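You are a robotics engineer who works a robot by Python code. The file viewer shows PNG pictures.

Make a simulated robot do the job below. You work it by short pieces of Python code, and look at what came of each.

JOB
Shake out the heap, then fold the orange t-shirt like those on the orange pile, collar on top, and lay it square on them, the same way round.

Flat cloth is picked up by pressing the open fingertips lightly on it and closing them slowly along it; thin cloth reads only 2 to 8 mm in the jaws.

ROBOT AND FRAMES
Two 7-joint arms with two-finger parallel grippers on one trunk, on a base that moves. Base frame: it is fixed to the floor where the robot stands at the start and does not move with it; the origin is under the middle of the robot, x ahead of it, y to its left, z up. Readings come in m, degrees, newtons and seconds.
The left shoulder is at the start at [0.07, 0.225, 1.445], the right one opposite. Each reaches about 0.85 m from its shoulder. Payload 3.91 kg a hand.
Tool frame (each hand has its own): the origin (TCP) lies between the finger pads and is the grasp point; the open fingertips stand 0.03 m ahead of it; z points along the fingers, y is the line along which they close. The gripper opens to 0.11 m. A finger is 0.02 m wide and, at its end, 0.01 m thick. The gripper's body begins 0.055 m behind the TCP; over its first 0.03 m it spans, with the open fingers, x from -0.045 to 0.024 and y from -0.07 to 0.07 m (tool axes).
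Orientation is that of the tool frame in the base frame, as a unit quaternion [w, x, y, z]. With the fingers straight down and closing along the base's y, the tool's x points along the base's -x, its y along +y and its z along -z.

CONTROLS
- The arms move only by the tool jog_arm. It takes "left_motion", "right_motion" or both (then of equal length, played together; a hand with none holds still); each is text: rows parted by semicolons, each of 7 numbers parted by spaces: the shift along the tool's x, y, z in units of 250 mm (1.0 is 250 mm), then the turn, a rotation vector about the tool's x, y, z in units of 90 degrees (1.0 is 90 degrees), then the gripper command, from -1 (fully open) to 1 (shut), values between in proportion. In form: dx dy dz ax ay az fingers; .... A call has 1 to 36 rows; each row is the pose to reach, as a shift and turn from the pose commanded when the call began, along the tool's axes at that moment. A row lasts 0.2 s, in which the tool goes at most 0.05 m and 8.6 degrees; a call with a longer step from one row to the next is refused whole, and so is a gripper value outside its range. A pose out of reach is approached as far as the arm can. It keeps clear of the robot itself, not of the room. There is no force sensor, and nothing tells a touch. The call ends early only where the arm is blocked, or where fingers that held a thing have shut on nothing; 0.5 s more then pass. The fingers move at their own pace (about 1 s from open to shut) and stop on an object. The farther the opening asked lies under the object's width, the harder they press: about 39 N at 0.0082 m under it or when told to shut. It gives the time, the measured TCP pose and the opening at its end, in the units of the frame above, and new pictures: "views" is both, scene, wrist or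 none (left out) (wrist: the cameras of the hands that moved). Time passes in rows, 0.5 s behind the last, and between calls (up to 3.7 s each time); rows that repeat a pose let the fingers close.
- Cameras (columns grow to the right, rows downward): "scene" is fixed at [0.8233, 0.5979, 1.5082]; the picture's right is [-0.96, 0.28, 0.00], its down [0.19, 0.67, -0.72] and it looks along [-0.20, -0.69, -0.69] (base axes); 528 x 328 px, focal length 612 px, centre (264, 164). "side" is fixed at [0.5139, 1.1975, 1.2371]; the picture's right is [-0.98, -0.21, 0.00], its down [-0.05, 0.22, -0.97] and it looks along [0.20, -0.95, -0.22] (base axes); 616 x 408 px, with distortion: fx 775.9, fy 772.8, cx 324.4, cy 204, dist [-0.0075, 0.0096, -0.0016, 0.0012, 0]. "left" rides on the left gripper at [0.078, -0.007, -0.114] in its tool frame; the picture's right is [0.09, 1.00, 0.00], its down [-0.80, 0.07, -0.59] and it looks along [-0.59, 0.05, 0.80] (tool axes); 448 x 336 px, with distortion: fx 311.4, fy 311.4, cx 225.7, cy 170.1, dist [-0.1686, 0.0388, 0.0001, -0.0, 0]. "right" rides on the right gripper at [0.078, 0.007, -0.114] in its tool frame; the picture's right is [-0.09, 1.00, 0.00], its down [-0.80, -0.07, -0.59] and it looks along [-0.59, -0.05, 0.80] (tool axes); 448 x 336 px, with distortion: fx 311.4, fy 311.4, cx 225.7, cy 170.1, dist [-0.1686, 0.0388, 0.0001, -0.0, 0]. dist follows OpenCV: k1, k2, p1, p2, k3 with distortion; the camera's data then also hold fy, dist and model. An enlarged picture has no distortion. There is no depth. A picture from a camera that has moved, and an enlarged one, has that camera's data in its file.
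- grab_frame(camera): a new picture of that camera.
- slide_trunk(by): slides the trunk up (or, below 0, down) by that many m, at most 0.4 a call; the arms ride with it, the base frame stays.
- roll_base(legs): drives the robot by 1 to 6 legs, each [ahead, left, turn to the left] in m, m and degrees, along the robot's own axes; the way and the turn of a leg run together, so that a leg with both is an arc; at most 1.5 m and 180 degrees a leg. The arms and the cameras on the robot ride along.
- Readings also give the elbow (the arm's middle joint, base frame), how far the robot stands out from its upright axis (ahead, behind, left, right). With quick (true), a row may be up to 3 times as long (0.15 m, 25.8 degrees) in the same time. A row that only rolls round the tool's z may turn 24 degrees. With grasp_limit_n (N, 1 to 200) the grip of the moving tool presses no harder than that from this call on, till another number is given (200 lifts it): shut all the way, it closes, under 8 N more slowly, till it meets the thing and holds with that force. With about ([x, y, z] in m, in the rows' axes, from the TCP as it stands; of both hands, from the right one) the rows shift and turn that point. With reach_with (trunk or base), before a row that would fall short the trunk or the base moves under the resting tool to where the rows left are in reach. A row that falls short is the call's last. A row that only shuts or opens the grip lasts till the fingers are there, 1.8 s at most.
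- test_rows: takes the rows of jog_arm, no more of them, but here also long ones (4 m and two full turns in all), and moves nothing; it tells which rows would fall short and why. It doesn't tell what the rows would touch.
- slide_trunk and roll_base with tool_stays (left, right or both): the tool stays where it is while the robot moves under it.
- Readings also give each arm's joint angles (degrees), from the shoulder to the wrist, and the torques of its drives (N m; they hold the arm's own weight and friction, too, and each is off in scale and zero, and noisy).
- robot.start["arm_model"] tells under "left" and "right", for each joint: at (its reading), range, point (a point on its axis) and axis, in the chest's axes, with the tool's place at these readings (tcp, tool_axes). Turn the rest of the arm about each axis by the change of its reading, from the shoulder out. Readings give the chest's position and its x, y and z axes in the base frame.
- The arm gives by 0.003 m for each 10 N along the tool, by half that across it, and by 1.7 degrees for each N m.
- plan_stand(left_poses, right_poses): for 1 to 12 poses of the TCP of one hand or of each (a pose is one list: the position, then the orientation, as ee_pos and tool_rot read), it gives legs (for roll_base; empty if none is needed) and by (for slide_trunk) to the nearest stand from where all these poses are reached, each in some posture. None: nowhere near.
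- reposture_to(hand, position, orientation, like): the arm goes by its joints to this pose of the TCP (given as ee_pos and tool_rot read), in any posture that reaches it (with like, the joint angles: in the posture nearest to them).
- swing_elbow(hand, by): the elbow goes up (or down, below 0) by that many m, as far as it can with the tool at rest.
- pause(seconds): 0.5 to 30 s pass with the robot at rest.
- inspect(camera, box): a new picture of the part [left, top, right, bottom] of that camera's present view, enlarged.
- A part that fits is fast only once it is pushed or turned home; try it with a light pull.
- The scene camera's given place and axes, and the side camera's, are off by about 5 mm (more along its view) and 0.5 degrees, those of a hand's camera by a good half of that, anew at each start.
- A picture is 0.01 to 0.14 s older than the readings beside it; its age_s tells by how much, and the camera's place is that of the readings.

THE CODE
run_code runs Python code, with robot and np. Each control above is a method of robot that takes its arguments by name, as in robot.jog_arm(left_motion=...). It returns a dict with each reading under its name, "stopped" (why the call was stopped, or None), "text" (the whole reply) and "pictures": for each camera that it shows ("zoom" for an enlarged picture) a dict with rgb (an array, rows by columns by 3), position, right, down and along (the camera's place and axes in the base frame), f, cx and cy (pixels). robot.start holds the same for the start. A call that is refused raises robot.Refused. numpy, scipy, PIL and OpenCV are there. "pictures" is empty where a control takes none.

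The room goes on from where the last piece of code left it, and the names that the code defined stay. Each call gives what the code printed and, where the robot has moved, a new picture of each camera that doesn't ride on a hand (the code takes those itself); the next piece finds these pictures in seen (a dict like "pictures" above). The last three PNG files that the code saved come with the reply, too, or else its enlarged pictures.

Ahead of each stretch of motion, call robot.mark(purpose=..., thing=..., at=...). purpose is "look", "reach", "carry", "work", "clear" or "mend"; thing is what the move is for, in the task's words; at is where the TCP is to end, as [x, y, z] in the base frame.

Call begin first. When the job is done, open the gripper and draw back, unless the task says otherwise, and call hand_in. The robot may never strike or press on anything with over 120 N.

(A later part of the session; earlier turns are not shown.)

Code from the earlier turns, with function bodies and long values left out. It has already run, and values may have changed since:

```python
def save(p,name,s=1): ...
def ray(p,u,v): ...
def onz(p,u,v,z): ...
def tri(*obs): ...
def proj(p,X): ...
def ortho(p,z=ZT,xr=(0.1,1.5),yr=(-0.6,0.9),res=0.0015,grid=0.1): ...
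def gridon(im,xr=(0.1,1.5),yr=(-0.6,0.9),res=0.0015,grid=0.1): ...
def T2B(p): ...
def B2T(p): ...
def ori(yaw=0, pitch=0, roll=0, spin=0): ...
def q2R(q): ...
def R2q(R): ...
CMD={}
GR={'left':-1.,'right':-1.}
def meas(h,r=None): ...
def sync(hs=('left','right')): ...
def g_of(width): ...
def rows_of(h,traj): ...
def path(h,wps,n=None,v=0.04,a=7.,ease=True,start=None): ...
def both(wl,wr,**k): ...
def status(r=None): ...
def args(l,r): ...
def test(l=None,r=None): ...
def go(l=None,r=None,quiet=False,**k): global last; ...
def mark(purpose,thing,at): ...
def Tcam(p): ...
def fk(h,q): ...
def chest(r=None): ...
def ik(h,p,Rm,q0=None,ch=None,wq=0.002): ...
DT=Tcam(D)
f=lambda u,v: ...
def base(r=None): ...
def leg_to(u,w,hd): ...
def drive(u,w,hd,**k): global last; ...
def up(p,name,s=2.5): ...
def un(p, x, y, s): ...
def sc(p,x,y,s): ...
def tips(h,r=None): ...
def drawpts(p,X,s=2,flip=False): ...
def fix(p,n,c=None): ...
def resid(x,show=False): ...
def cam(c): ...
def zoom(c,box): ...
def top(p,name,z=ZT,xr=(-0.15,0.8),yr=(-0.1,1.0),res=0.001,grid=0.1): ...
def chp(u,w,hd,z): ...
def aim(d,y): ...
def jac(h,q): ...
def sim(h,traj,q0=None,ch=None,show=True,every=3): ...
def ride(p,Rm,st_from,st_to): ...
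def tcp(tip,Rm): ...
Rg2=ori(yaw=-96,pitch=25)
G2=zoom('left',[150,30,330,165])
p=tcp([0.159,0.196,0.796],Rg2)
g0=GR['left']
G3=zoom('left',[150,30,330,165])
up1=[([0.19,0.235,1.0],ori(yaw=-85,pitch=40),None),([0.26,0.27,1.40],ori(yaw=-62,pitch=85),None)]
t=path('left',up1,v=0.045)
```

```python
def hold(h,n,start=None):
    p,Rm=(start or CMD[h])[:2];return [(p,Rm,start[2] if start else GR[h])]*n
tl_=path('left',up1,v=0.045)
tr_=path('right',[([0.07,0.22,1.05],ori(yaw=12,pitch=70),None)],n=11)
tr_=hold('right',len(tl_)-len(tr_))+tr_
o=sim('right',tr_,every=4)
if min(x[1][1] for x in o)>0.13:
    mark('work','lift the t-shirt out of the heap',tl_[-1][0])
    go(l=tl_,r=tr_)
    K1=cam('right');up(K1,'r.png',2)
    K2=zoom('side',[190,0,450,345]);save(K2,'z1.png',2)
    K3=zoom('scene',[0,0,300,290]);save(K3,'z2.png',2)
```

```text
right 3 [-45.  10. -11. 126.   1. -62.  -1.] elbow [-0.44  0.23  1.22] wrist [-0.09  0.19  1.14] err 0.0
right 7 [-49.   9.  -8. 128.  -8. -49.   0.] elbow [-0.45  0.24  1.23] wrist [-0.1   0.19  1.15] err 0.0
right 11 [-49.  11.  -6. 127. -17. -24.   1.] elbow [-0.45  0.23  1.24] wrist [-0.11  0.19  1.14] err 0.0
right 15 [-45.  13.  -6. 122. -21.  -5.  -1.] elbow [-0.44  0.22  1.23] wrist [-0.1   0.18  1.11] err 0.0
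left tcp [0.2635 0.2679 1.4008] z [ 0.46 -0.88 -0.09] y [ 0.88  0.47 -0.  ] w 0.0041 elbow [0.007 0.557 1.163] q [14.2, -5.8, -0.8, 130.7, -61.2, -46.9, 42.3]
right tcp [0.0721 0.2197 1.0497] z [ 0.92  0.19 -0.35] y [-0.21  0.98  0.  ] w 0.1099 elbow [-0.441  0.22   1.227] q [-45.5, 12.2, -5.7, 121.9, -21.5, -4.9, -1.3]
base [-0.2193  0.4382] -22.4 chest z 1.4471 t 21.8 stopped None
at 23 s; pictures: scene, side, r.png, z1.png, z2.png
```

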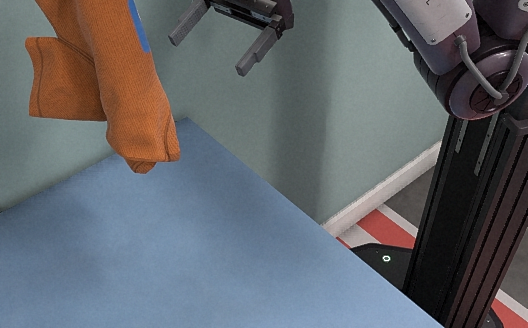

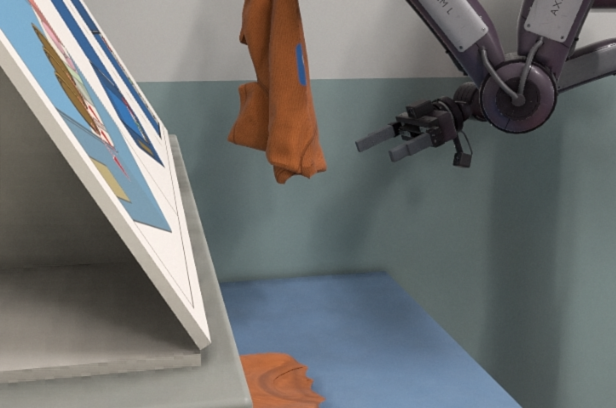

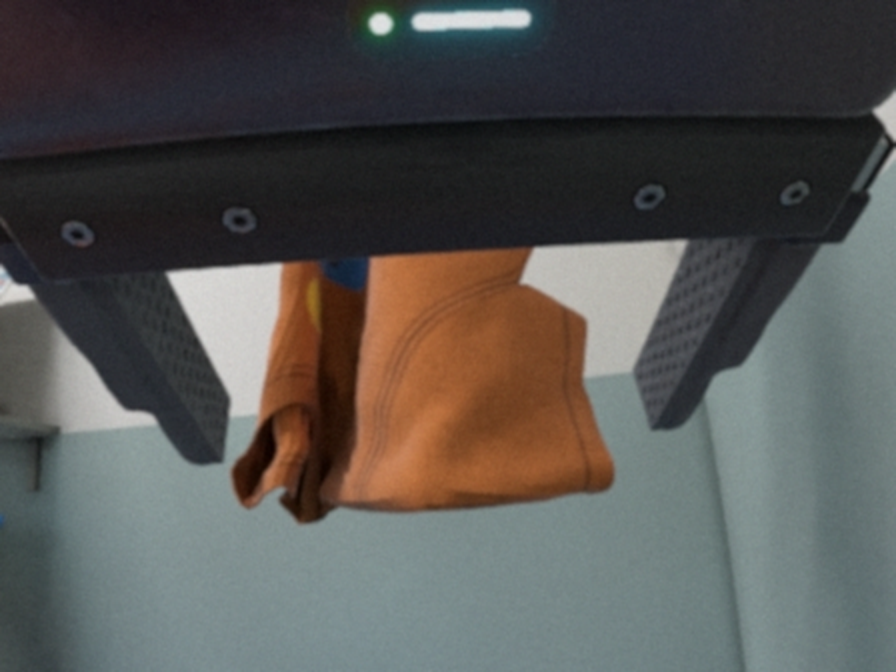

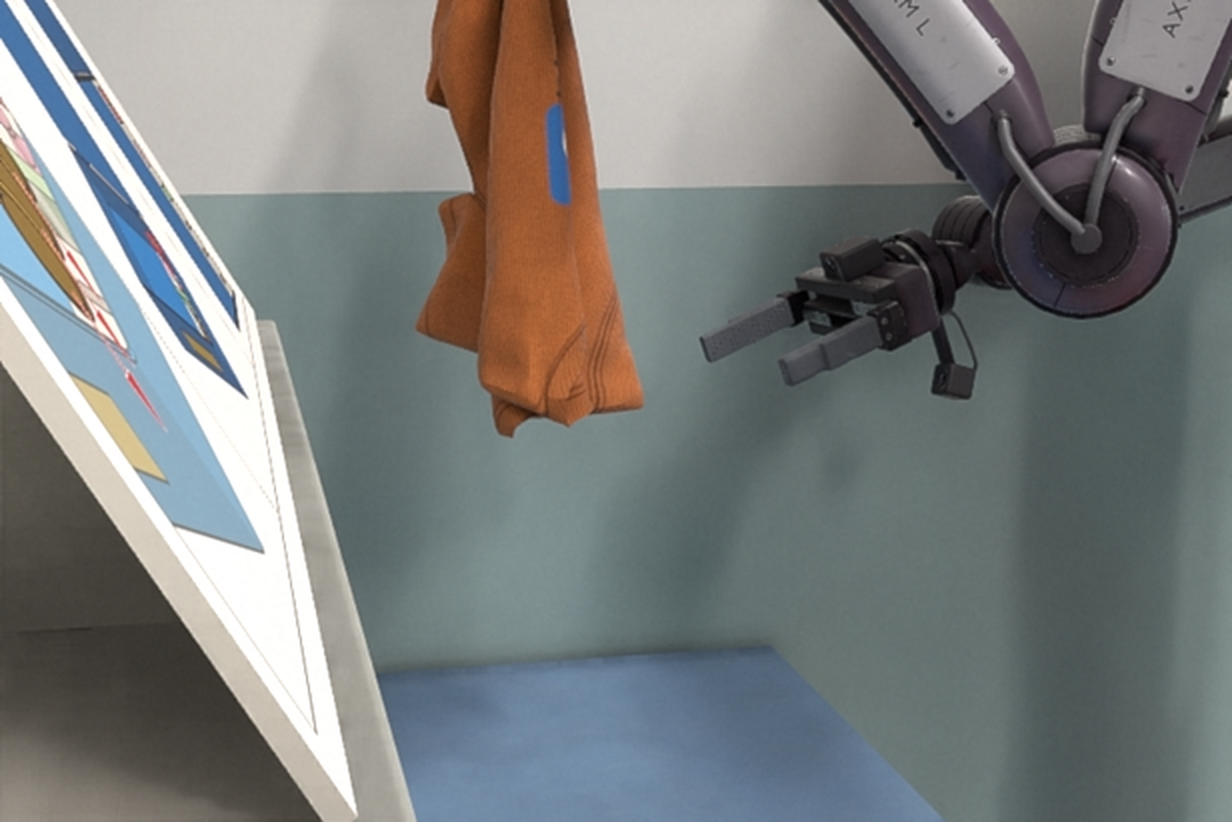

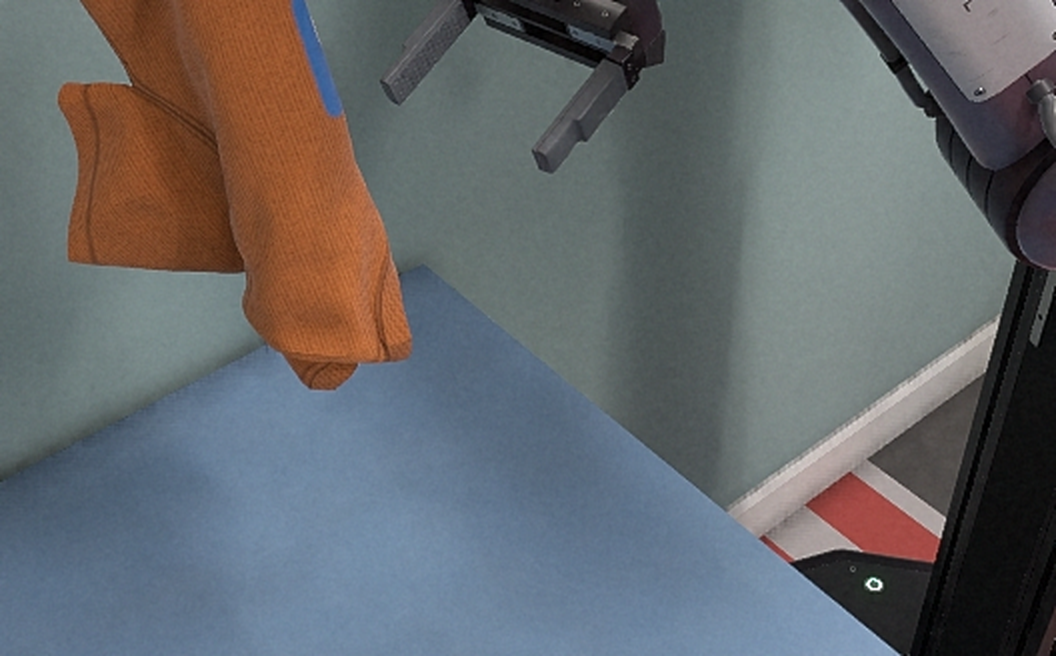

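```python
K4=cam('left');up(K4,'l.png',2)
K5=zoom('side',[205,0,335,100]);save(K5,'z1.png',1.8)
K6=zoom('side',[215,80,345,195]);save(K6,'z2.png',1.8)
```

```text
at 25 s; pictures: l.png, z1.png, z2.png
```

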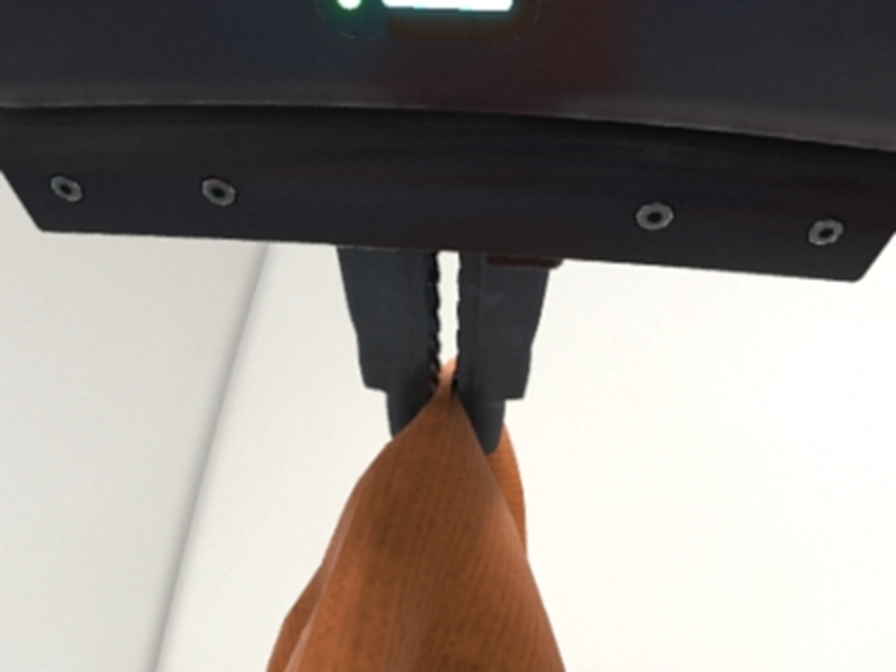

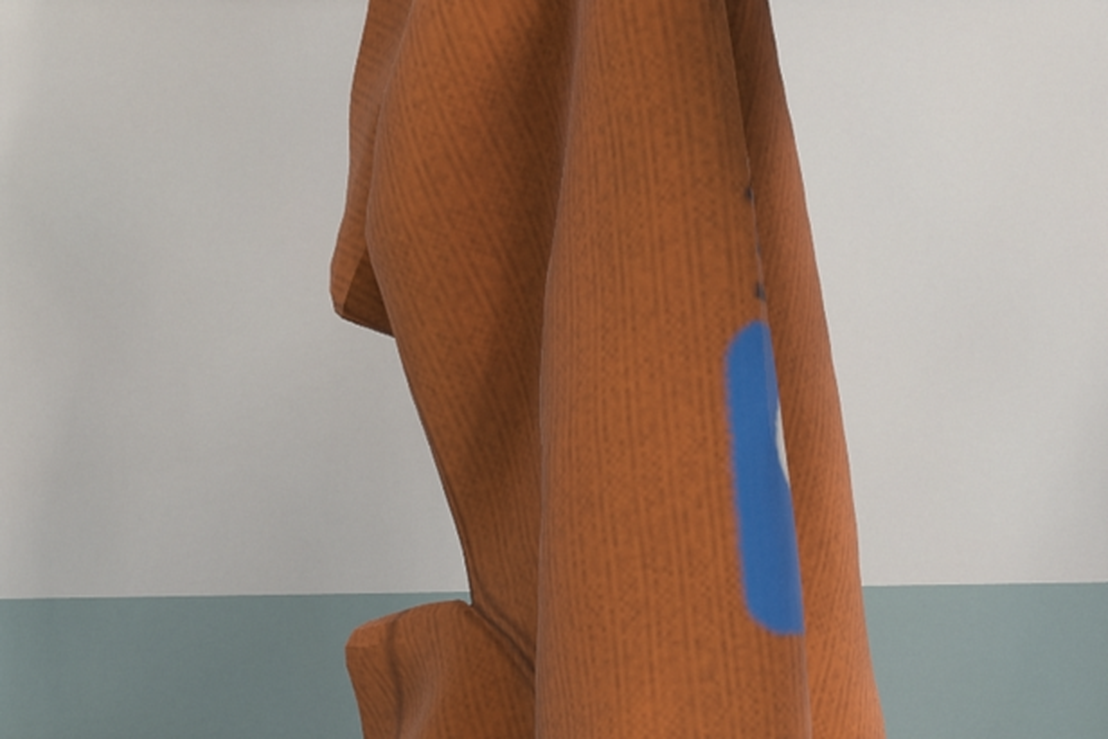

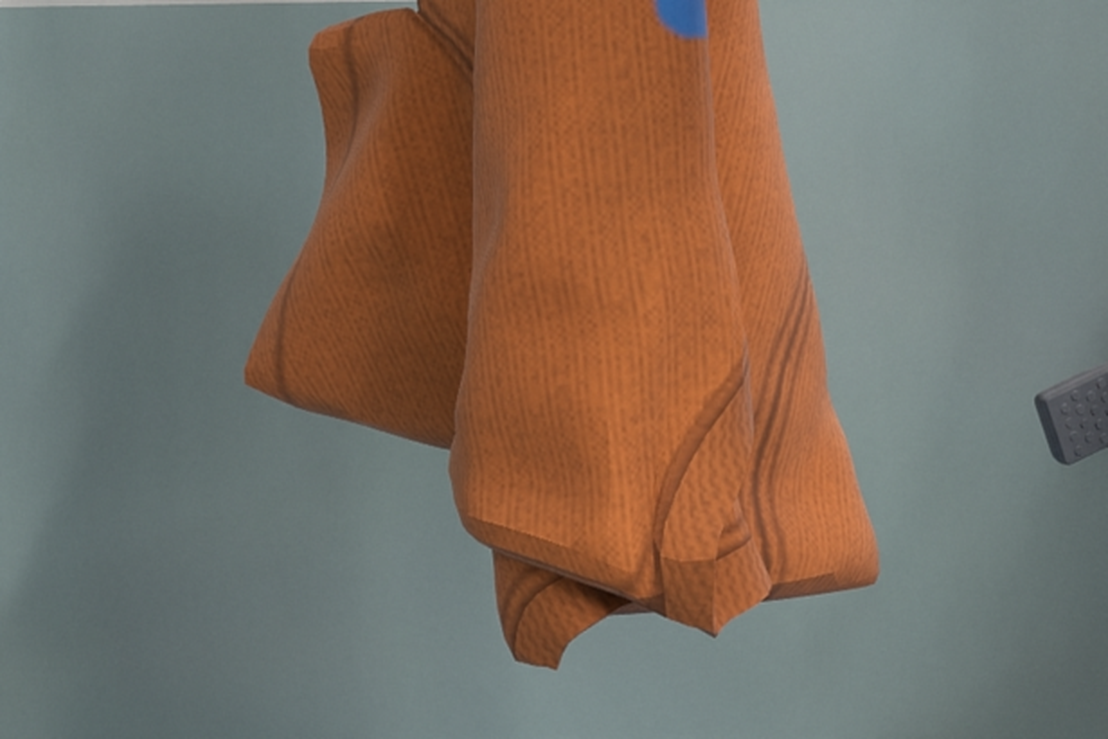

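```python
K7=zoom('right',[120,60,350,230]);up(K7,'r.png',2.4)
K8=zoom('scene',[10,0,210,180]);save(K8,'z2.png',2)
print('far cuff low',tri(sc(K3,68,262,2),sc(K6,245,382,1.8)))
print('far cuff up',tri(sc(K3,60,90,2),sc(K6,310,45,1.8)))
print('far armpit',tri(sc(K3,132,85,2),sc(K6,418,12,1.8)))
print('collar pt',tri(sc(K3,408,358,2),sc(K6,718,636,1.8),un(K1,245,507,2)))
print('collar pt2',tri(sc(K3,325,390,2),sc(K6,555,668,1.8),un(K1,305,522,2)))
print('near sleeve tip',tri(sc(K6,878,580,1.8),un(K1,611,485,2)))
print('far cuff in right',proj(K1,tri(sc(K3,68,262,2),sc(K6,245,382,1.8))[0]))
o,d=ray(*sc(K5,335,310,1.8))
for w in(0.15,0.2,0.25,0.3): print(o+d*(w-o[1])/d[1])
```

```text
far cuff low (array([0.3392, 0.2244, 1.0666]), [0.0028, 0.0028])
far cuff up (array([0.317 , 0.2141, 1.1505]), [0.0001, 0.0001])
far armpit (array([0.2946, 0.2476, 1.1602]), [0.0006, 0.0006])
collar pt (array([0.2365, 0.352 , 1.0224]), [0.0051, 0.0044, 0.001])
collar pt2 (array([0.2742, 0.3348, 1.0128]), [0.0028, 0.0025, 0.0006])
near sleeve tip (array([0.1622, 0.1798, 1.0095]), [0.0075, 0.0075])
far cuff in right [[195.6983 124.9849]]
[0.3102 0.15   1.2209]
[0.3161 0.2    1.2215]
[0.3219 0.25   1.2222]
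[0.3278 0.3    1.2228]
at 25 s; pictures: r.png, z2.png
```

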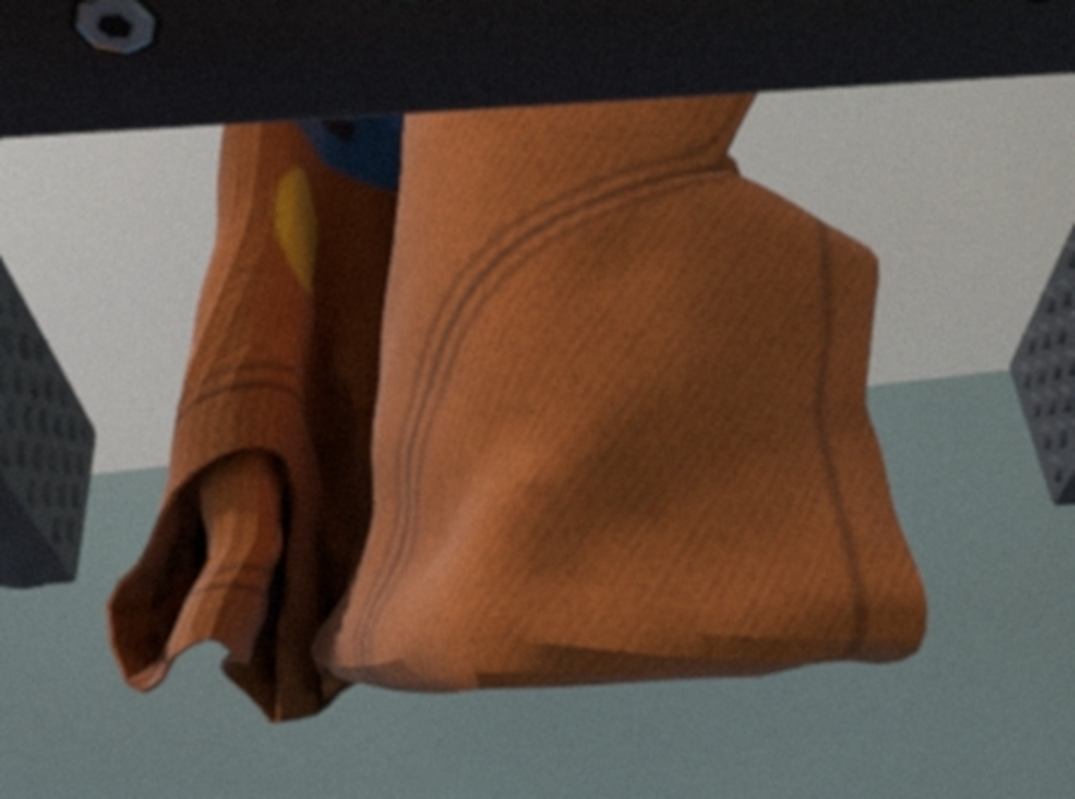

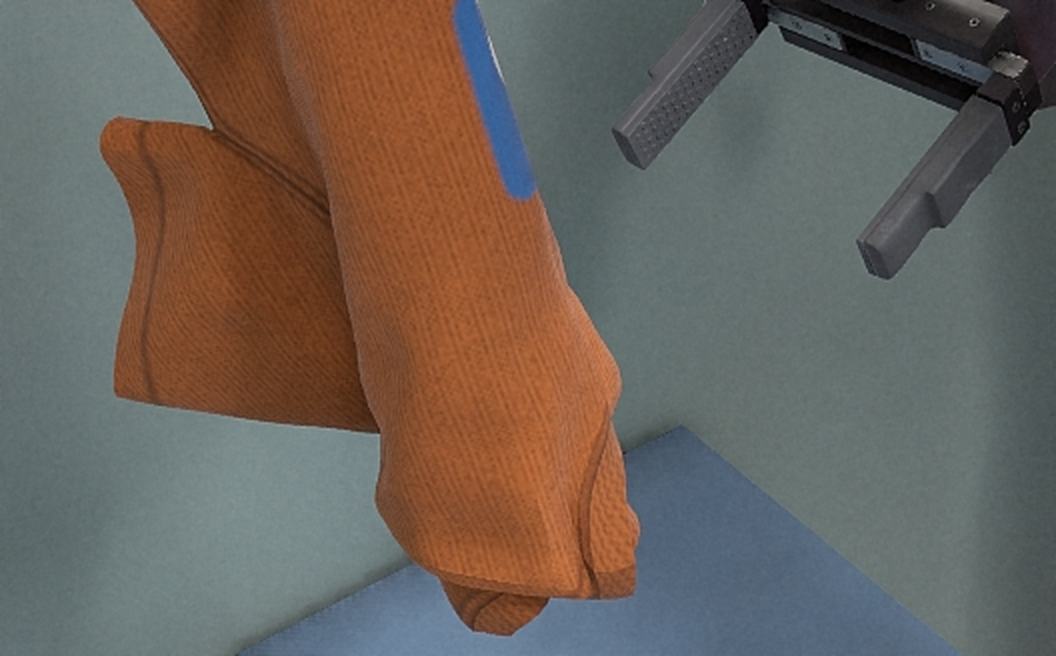

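```python
wl=[([0.24,0.42,1.225],ori(yaw=-30,pitch=55,spin=-105),None)]
wr=[([0.06,0.22,1.09],ori(yaw=42,pitch=60),g_of(0.07))]
tl_,tr_=both(wl,wr,a=6)
print(len(tl_));sim('left',tl_);sim('right',tr_);test(l=tl_,r=tr_)
```

```text
20
left 2 [ 15.   0.   1. 132. -69. -46.  42.] elbow [0.02 0.59 1.16] wrist [0.17 0.45 1.41] err 0.0
left 5 [ 16.   8.   2. 134. -78. -47.  41.] elbow [0.04 0.62 1.17] wrist [0.17 0.47 1.41] err 0.0
left 8 [ 16.  15.   0. 136. -83. -48.  37.] elbow [0.05 0.66 1.17] wrist [0.16 0.48 1.4 ] err 0.0
left 11 [ 15.  24.  -3. 139. -83. -51.  30.] elbow [0.06 0.7  1.19] wrist [0.14 0.49 1.39] err 0.0
left 14 [ 10.  28.  -5. 141. -81. -58.  17.] elbow [0.05 0.73 1.19] wrist [0.13 0.49 1.37] err 0.0
left 17 [  0.  35.  -9. 143. -67. -64.   0.] elbow [0.01 0.77 1.2 ] wrist [0.11 0.49 1.34] err 0.025
left 19 [ 10.  50. -22. 143. -78. -58.   0.] elbow [0.07 0.81 1.25] wrist [0.1  0.51 1.32] err 0.064
right 2 [-44.  15.  -5. 123. -25.  -6.   1.] elbow [-0.44  0.2   1.22] wrist [-0.1   0.17  1.12] err 0.0
right 5 [-42.  19.  -3. 124. -30.  -8.   5.] elbow [-0.44  0.18  1.22] wrist [-0.1   0.16  1.13] err 0.0
right 8 [-40.  23.  -2. 125. -35.  -9.   9.] elbow [-0.43  0.16  1.22] wrist [-0.09  0.15  1.15] err 0.0
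right 11 [-37.  27.  -1. 126. -40. -10.  13.] elbow [-0.42  0.14  1.22] wrist [-0.08  0.13  1.16] err 0.0
right 14 [-34.  30.  -0. 126. -45. -10.  17.] elbow [-0.41  0.11  1.22] wrist [-0.08  0.12  1.17] err 0.0
right 17 [-30.  34.  -0. 126. -51.  -9.  21.] elbow [-0.4   0.09  1.22] wrist [-0.07  0.11  1.18] err 0.0
right 19 [-29.  35.  -0. 126. -53.  -8.  22.] elbow [-0.4   0.08  1.22] wrist [-0.06  0.11  1.19] err 0.0
left hand would fall short: row 19, 20 (row 19: joint 4 at its end (1 is at the shoulder); short by 0.006 m and 2.0 degrees; the last pose is in reach with the trunk moved by -0.25 m; with reach_with the robot looks for a place from which the rows are in reach)
at 25 s; pictures: scene, side
```

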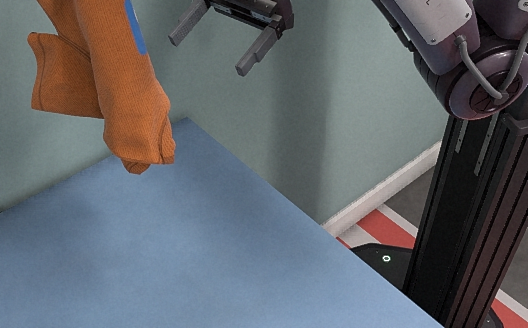

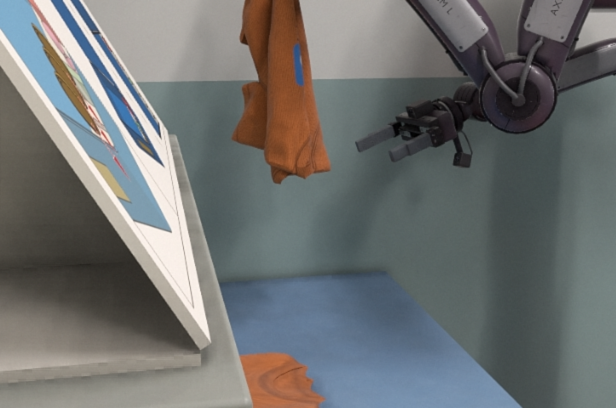

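```python
sync()
now=(*base()[0],base()[1]);SB=(-0.35,0.53,-8)
sl_=(*ride(*CMD['left'],now,SB),1.);sr_=(*ride(*CMD['right'],now,SB),-1.);print(sl_[0],sr_[0])
chB=chp(*SB,1.447)
for p,Rm in [([0.22,0.46,1.225],ori(yaw=-25,pitch=55,spin=-105)),([0.22,0.46,1.225],ori(yaw=-25,pitch=45,spin=-105))]:
    o=sim('left',path('left',[(p,Rm,None)],start=sl_),ch=chB,every=5)
t=path('right',[([0.03,0.31,1.09],ori(yaw=35,pitch=60),None),([0.175,0.39,1.04],ori(yaw=45,pitch=50),None)],start=sr_);o=sim('right',t,ch=chB)
```

```text
[0.16   0.4851 1.4008] [-0.0134  0.3908  1.0497]
left 4 [ 19.   3.  -4. 124. -66. -49.  28.] elbow [-0.13  0.74  1.17] wrist [0.05 0.62 1.41] err 0.0
left 9 [ 24.  11. -15. 118. -61. -55.   6.] elbow [-0.1   0.78  1.19] wrist [0.07 0.59 1.39] err 0.0
left 14 [ 32.  22. -35. 113. -44. -62. -18.] elbow [-0.07  0.82  1.22] wrist [0.08 0.55 1.36] err 0.0
left 17 [ 39.  27. -48. 110. -34. -64. -28.] elbow [-0.05  0.84  1.24] wrist [0.08 0.53 1.33] err 0.0
left 4 [ 23.   3.  -3. 122. -72. -47.  35.] elbow [-0.11  0.74  1.18] wrist [0.06 0.62 1.41] err 0.0
left 9 [ 31.  10. -14. 114. -78. -54.  21.] elbow [-0.07  0.77  1.2 ] wrist [0.08 0.59 1.4 ] err 0.0
left 14 [ 39.  14. -28. 105. -76. -64.   3.] elbow [-0.04  0.78  1.23] wrist [0.1  0.54 1.38] err 0.0
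left 17 [ 42.  16. -37. 101. -72. -68.  -6.] elbow [-0.03  0.78  1.24] wrist [0.1  0.52 1.36] err 0.0
right 2 [-36.  26.   7. 125. -38. -12.  21.] elbow [-0.47  0.19  1.22] wrist [-0.13  0.23  1.17] err 0.0
right 5 [-15.  32.  -0. 116. -49. -19.  31.] elbow [-0.38  0.15  1.2 ] wrist [-0.05  0.22  1.19] err 0.0
right 8 [  8.  24. -17.  95. -51. -26.  27.] elbow [-0.27  0.17  1.18] wrist [0.06 0.27 1.17] err 0.0
right 9 [ 12.  21. -19.  90. -50. -27.  25.] elbow [-0.25  0.18  1.18] wrist [0.07 0.29 1.16] err 0.0
at 25 s; pictures: none, as the robot has not moved
```

```python
mark('work','offer the hem corner of the t-shirt to the right hand',[0.22,0.46,1.225])
drive(*SB)
tl_,tr_=both([([0.22,0.46,1.225],ori(yaw=-25,pitch=55,spin=-105),None)],[([0.035,0.335,1.08],ori(yaw=28,pitch=62),g_of(0.07))],a=6.5)
o=sim('right',tr_,every=99);print(robot.test_rows(**args(tl_,tr_))['text'])
go(l=tl_,r=tr_)
K1=cam('right');up(K1,'r.png',2.2)
K2=zoom('side',[230,0,490,345]);save(K2,'z1.png',2)
```

```text
left tcp [0.158  0.4855 1.4007] z [ 0.67 -0.74 -0.09] y [ 0.74  0.67 -0.  ] w 0.0041 elbow [-0.161  0.701  1.163] q [14.0, -5.8, -0.9, 130.7, -61.0, -46.8, 42.1]
right tcp [-0.0148  0.3906  1.0501] z [ 0.84  0.42 -0.35] y [-0.44  0.9   0.  ] w 0.1099 elbow [-0.51   0.263  1.227] q [-45.5, 12.3, -5.7, 121.9, -21.6, -5.0, -1.2]
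base [-0.3477  0.5294] -7.6 chest z 1.4471 t 27.1 stopped None
right 18 [-33.  20.   2. 124. -33. -19.  17.] elbow [-0.46  0.21  1.2 ] wrist [-0.11  0.26  1.17] err 0.0
every row is in reach
left tcp [0.2209 0.46   1.2265] z [ 0.75 -0.34 -0.57] y [ 0.39 -0.47  0.79] w 0.0041 elbow [-0.047  0.841  1.247] q [40.2, 27.2, -49.5, 110.5, -34.8, -65.1, -26.1]
right tcp [0.0362 0.3345 1.082 ] z [ 0.78  0.41 -0.47] y [-0.47  0.88 -0.  ] w 0.0699 elbow [-0.462  0.213  1.204] q [-34.1, 20.5, 2.4, 125.2, -32.7, -18.8, 17.1]
base [-0.3476  0.5294] -7.6 chest z 1.4472 t 31.9 stopped None
at 33 s; pictures: scene, side, r.png, z1.png
```

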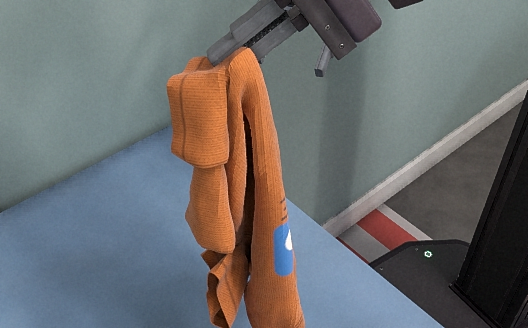

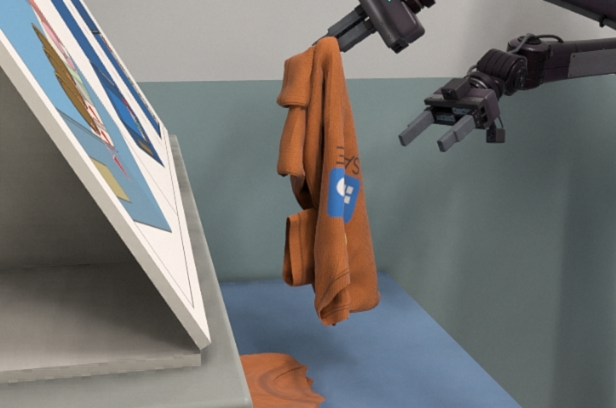

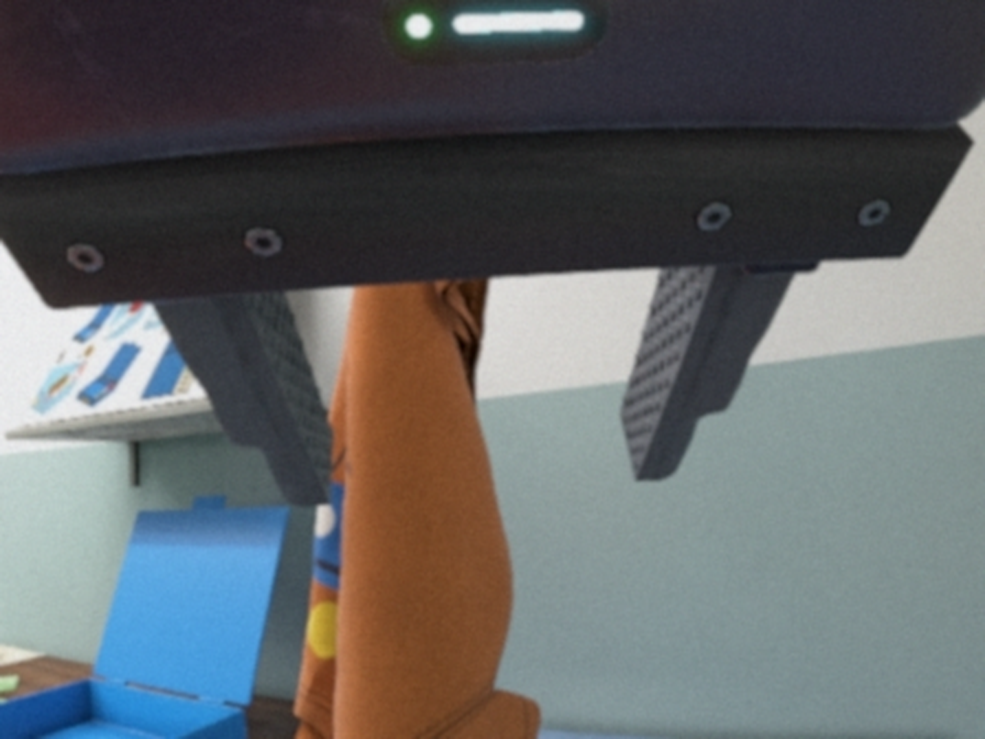

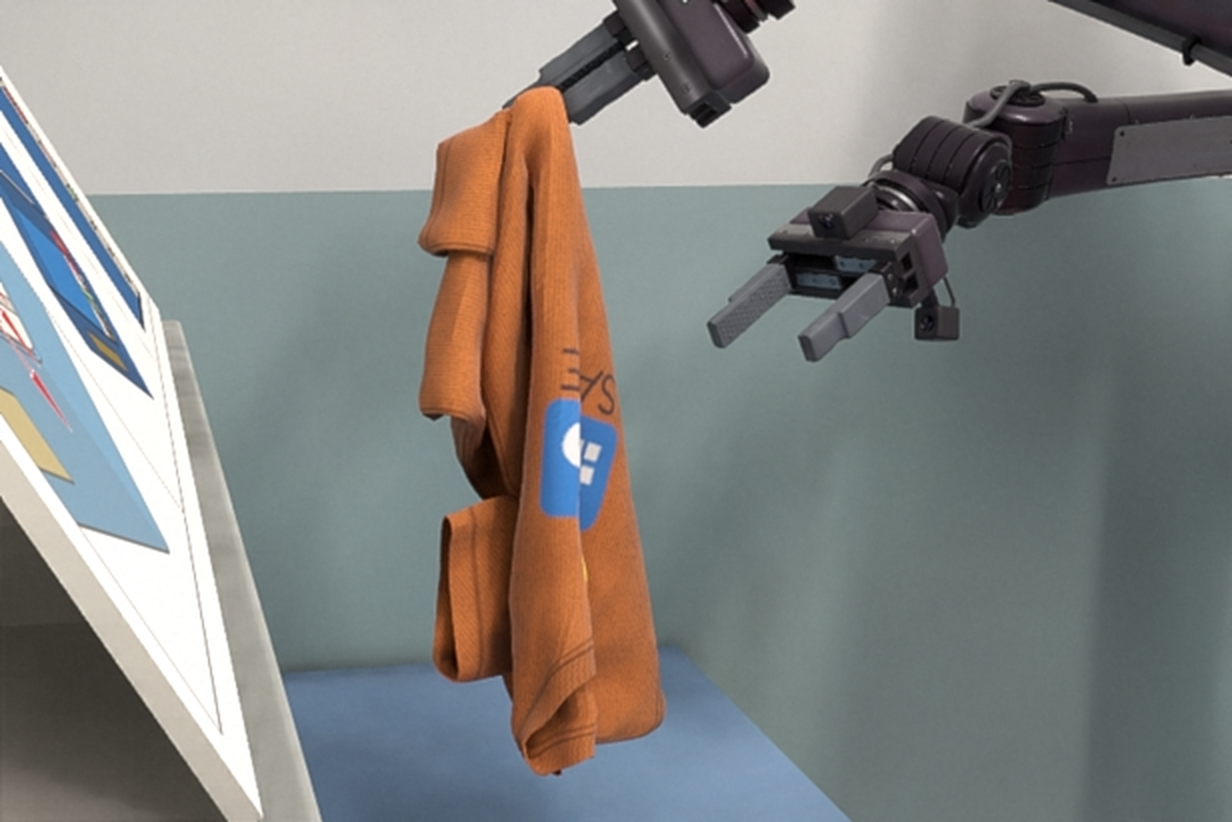

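```python
K3=zoom('scene',[130,35,320,185]);save(K3,'z2.png',2)
K4=zoom('scene',[130,160,320,328]);save(K4,'z3.png',2)
K5=zoom('side',[240,25,400,215]);save(K5,'z1.png',2)
```

```text
at 34 s; pictures: z2.png, z3.png, z1.png
```

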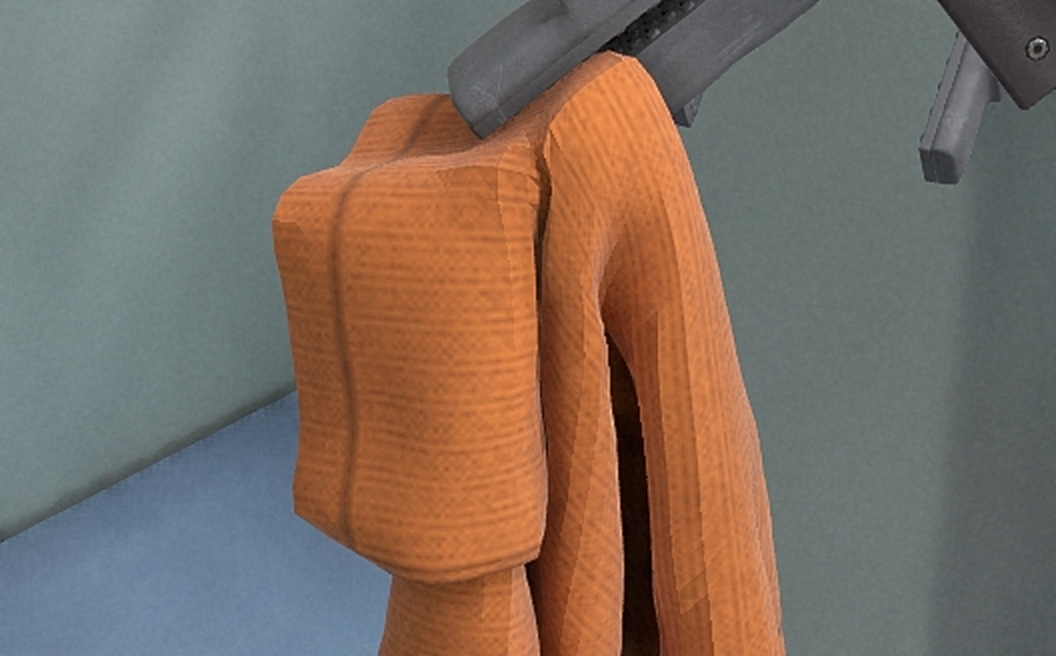

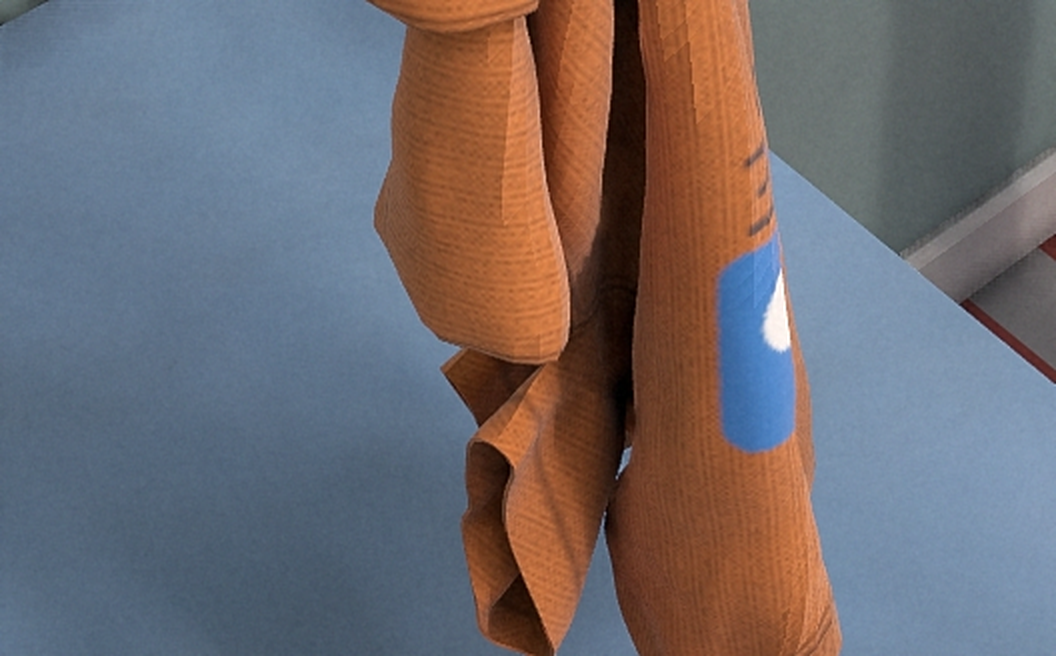

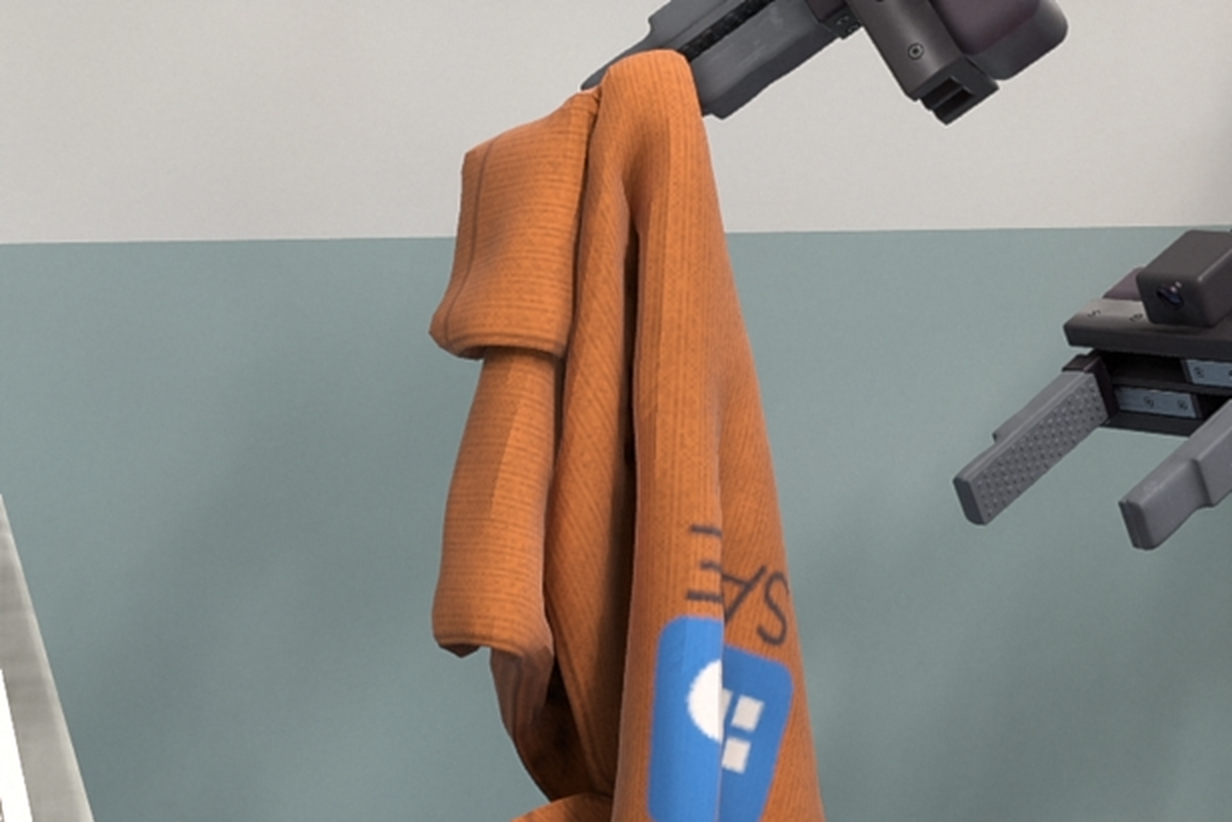

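```python
K6=zoom('side',[255,190,405,335]);save(K6,'z1.png',1.8)
K7=zoom('right',[150,0,340,140]);up(K7,'r.png',2.2)
K8=zoom('scene',[170,220,330,328]);save(K8,'z2.png',1.8)
```

```text
at 34 s; pictures: z1.png, r.png, z2.png
```

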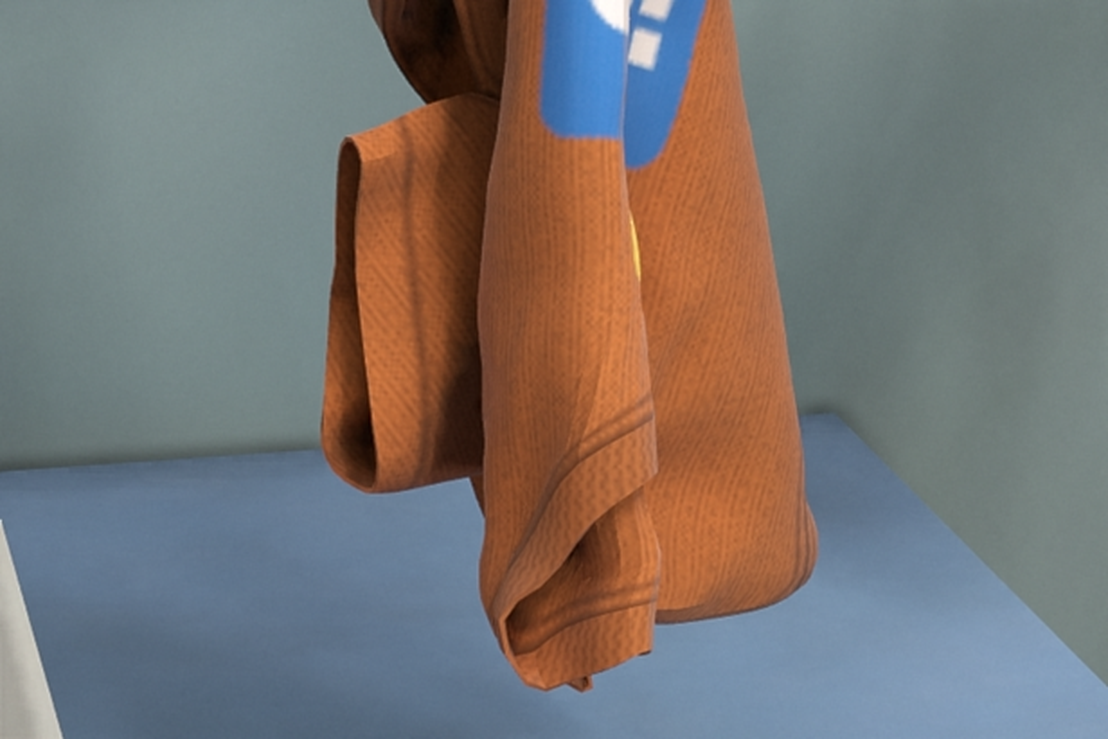

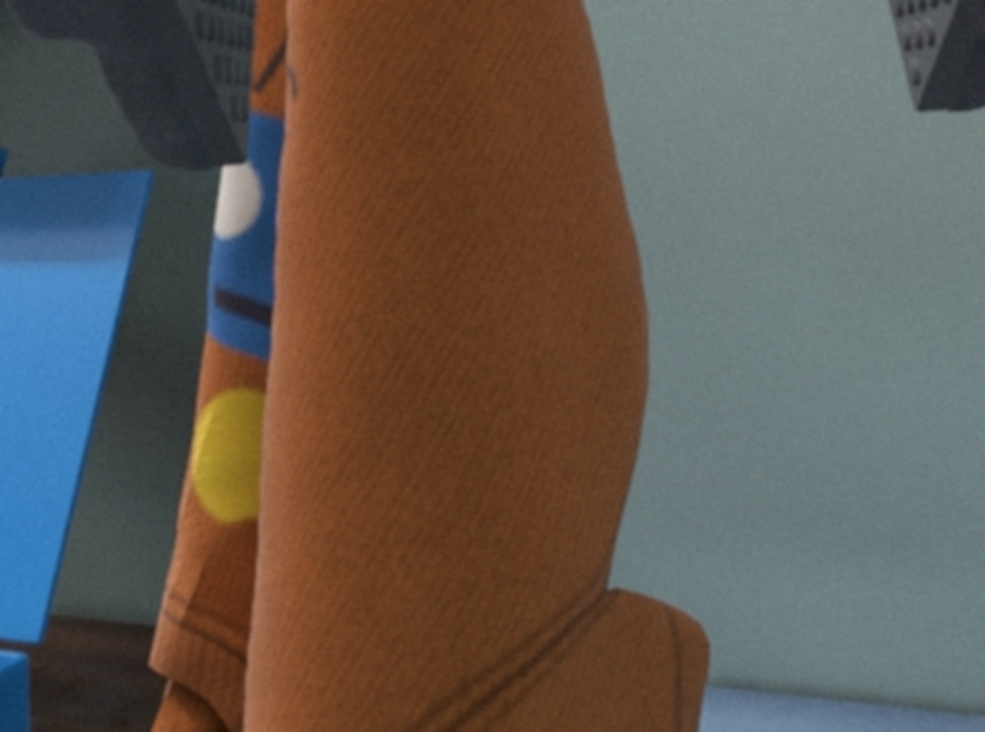

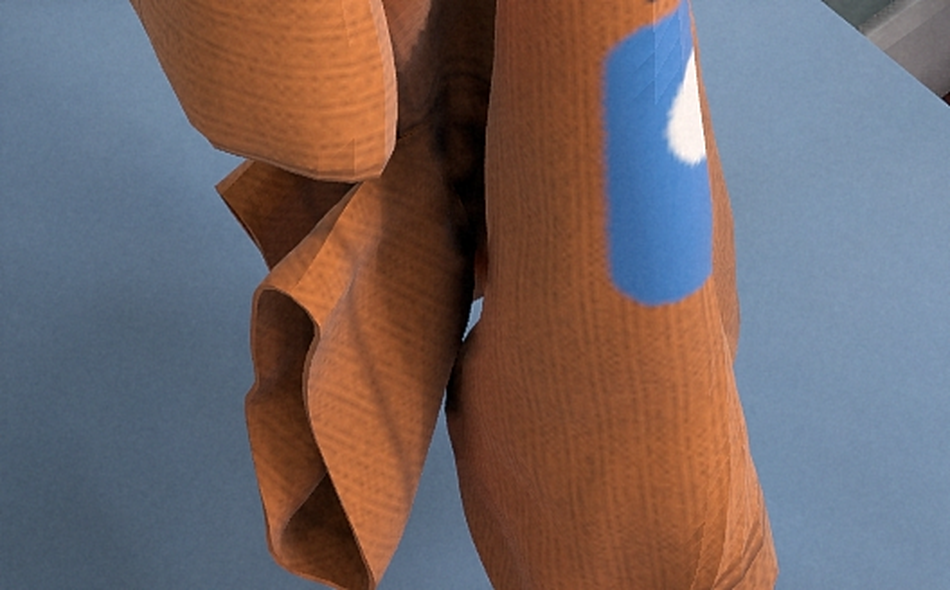

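```python
print('L cuff top',tri(sc(K6,348,138,1.8),sc(K8,265,288,1.8)))
print('L cuff bot',tri(sc(K6,370,490,1.8),sc(K8,372,585,1.8)))
print('R cuff top?',tri(un(K7,705,635,2.2),sc(K8,218,188,1.8)))
print('front neck',tri(un(K7,150,665,2.2),sc(K6,657,470,1.8)))
print('blue corner',tri(sc(K6,550,132,1.8),sc(K8,615,290,1.8)))
print('hem low',tri(sc(K5,437,642,2),sc(K4,425,325,2)))
print('hem fold',tri(sc(K5,430,335,2),sc(K3,295,513,2)))
print('hem top',tri(sc(K5,465,153,2),sc(K3,275,215,2)))
for nm,(x,y) in dict(collar=(545,690),Rsh=(815,560)).items():
    o,d=ray(*sc(K6,x,y,1.8));print(nm,[o+d*(w-o[1])/d[1] for w in(0.42,0.5)])
fD=fix(DT,'side')
print('shelf front-left corner',tri(un(K1,8,434,2.2),sc(fD,503,815,2)))
o,d=ray(*sc(fD,345,268,2));print([o+d*(z-o[2])/d[2] for z in(1.1,1.12,1.14,1.16)])
print([onz(*un(K1,x,y,2.2),1.13) for x,y in[(8,434),(205,398)]])
```

```text
L cuff top (array([0.2912, 0.4876, 0.9969]), [0.0009, 0.0009])
L cuff bot (array([0.2867, 0.505 , 0.9068]), [0.002, 0.002])
R cuff top? (array([0.2583, 0.4216, 0.9333]), [0.0, 0.0])
front neck (array([0.226 , 0.5619, 0.9256]), [0.0002, 0.0002])
blue corner (array([0.2481, 0.5364, 1.0076]), [0.0006, 0.0006])
hem low (array([0.3045, 0.4899, 1.0569]), [0.0001, 0.0001])
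hem fold (array([0.2998, 0.4556, 1.1461]), [0.0002, 0.0002])
hem top (array([0.2844, 0.4363, 1.2004]), [0.0003, 0.0003])
collar [array([0.2219, 0.42  , 0.812 ]), array([0.2404, 0.5   , 0.8444])]
Rsh [array([0.1404, 0.42  , 0.8454]), array([0.1651, 0.5   , 0.8753])]
shelf front-left corner (array([0.4457, 1.3041, 1.1517]), [0.0012, 0.0012])
[array([0.4349, 0.3877, 1.1   ]), array([0.4393, 0.545 , 1.12  ]), array([0.4437, 0.7023, 1.14  ]), array([0.448 , 0.8597, 1.16  ])]
[array([0.3116, 1.0436, 1.13  ]), array([0.2765, 0.6809, 1.13  ])]
at 34 s; pictures: none, as the robot has not moved
```

```python
Ra=ori(yaw=-42,pitch=65,spin=-95);Rb=ori(yaw=-45,pitch=55,spin=-90)
t1=path('left',[(tcp([0.30,0.21,1.17],Ra),Ra,None)],v=0.04)
t2=path('left',[(tcp([0.255,0.275,1.115],Ra),Ra,None),(tcp([0.16,0.42,0.96],Rb),Rb,None),(tcp([0.075,0.57,0.805],Rb),Rb,None)],start=t1[-1],v=0.035)
tl_=t1+t2
tr_=path('right',[([0.0,0.25,1.02],ori(yaw=8,pitch=30),None)],n=len(t1));tr_+=hold('right',len(t2),tr_[-1])
print(len(t1),len(t2));sim('left',tl_);sim('right',tr_[:len(t1)]);test(l=tl_,r=tr_)
```

```text
9 19
left 2 [ 47.  21. -61.  99. -21. -57. -31.] elbow [-0.02  0.8   1.26] wrist [0.1  0.47 1.31] err 0.0
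left 5 [ 53.   8. -69.  79. -10. -45. -35.] elbow [-0.    0.73  1.27] wrist [0.13 0.4  1.29] err 0.0
left 8 [ 56.  -5. -71.  59.  -6. -33. -37.] elbow [-0.01  0.67  1.29] wrist [0.15 0.34 1.26] err 0.0
left 11 [ 50.   6. -75.  73.  -0. -35. -38.] elbow [-0.01  0.72  1.26] wrist [0.12 0.39 1.22] err 0.0
left 14 [ 44.  17. -79.  84.   4. -34. -38.] elbow [-0.04  0.79  1.24] wrist [0.08 0.45 1.17] err 0.0
left 17 [ 38.  26. -82.  89.   7. -31. -38.] elbow [-0.06  0.83  1.23] wrist [0.05 0.51 1.12] err 0.0
left 20 [ 32.  33. -86.  89.  12. -24. -39.] elbow [-0.09  0.87  1.23] wrist [0.02 0.57 1.06] err 0.0
left 23 [ 26.  37. -90.  84.  20. -14. -41.] elbow [-0.12  0.89  1.22] wrist [-0.02  0.63  1.  ] err 0.0
left 26 [ 20.  37. -92.  73.  27.  -3. -40.] elbow [-0.14  0.9   1.21] wrist [-0.05  0.69  0.94] err 0.0
left 27 [ 19.  37. -92.  71.  27.  -1. -39.] elbow [-0.15  0.89  1.21] wrist [-0.05  0.7   0.93] err 0.0
right 2 [-34.  21.   3. 126. -33. -30.  23.] elbow [-0.46  0.21  1.2 ] wrist [-0.11  0.25  1.18] err 0.0
right 5 [-32.  22.   5. 125. -37. -44.  32.] elbow [-0.45  0.2   1.2 ] wrist [-0.11  0.24  1.18] err 0.0
right 8 [-28.  21.   6. 123. -45. -54.  41.] elbow [-0.43  0.2   1.19] wrist [-0.09  0.24  1.18] err 0.0
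every row is in reach
at 34 s; pictures: scene, side
```

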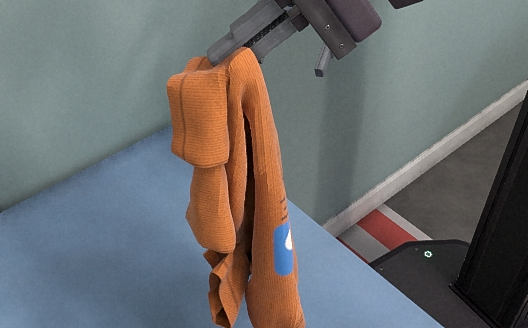

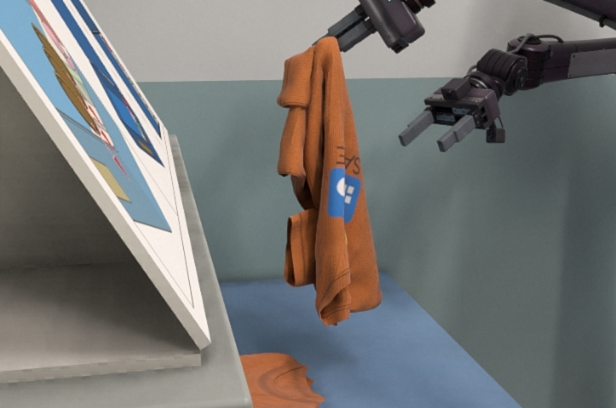

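```python
mark('work','draw the t-shirt out on the table',tl_[-1][0])
go(l=tl_,r=tr_)
K1=cam('right');up(K1,'r.png',2.2)
K2=cam('scene');save(K2,'s.png',2)
top(K2,'o1.png',z=0.77,xr=(-0.05,0.5),yr=(0.0,0.7),res=0.0007)
```

```text
left tcp [0.0585 0.5867 0.8241] z [ 0.58 -0.58 -0.57] y [ 0.4  -0.41  0.82] w 0.0041 elbow [-0.148  0.898  1.209] q [18.2, 37.3, -90.9, 72.4, 27.2, -1.3, -40.4]
right tcp [0.0012 0.25   1.0221] z [ 0.49  0.07 -0.87] y [-0.14  0.99 -0.  ] w 0.0699 elbow [-0.436  0.2    1.193] q [-28.1, 21.9, 6.5, 123.8, -45.5, -54.3, 41.8]
base [-0.3476  0.5294] -7.6 chest z 1.4473 t 39.9 stopped None
at 41 s; pictures: scene, side, r.png, s.png, o1.png
```

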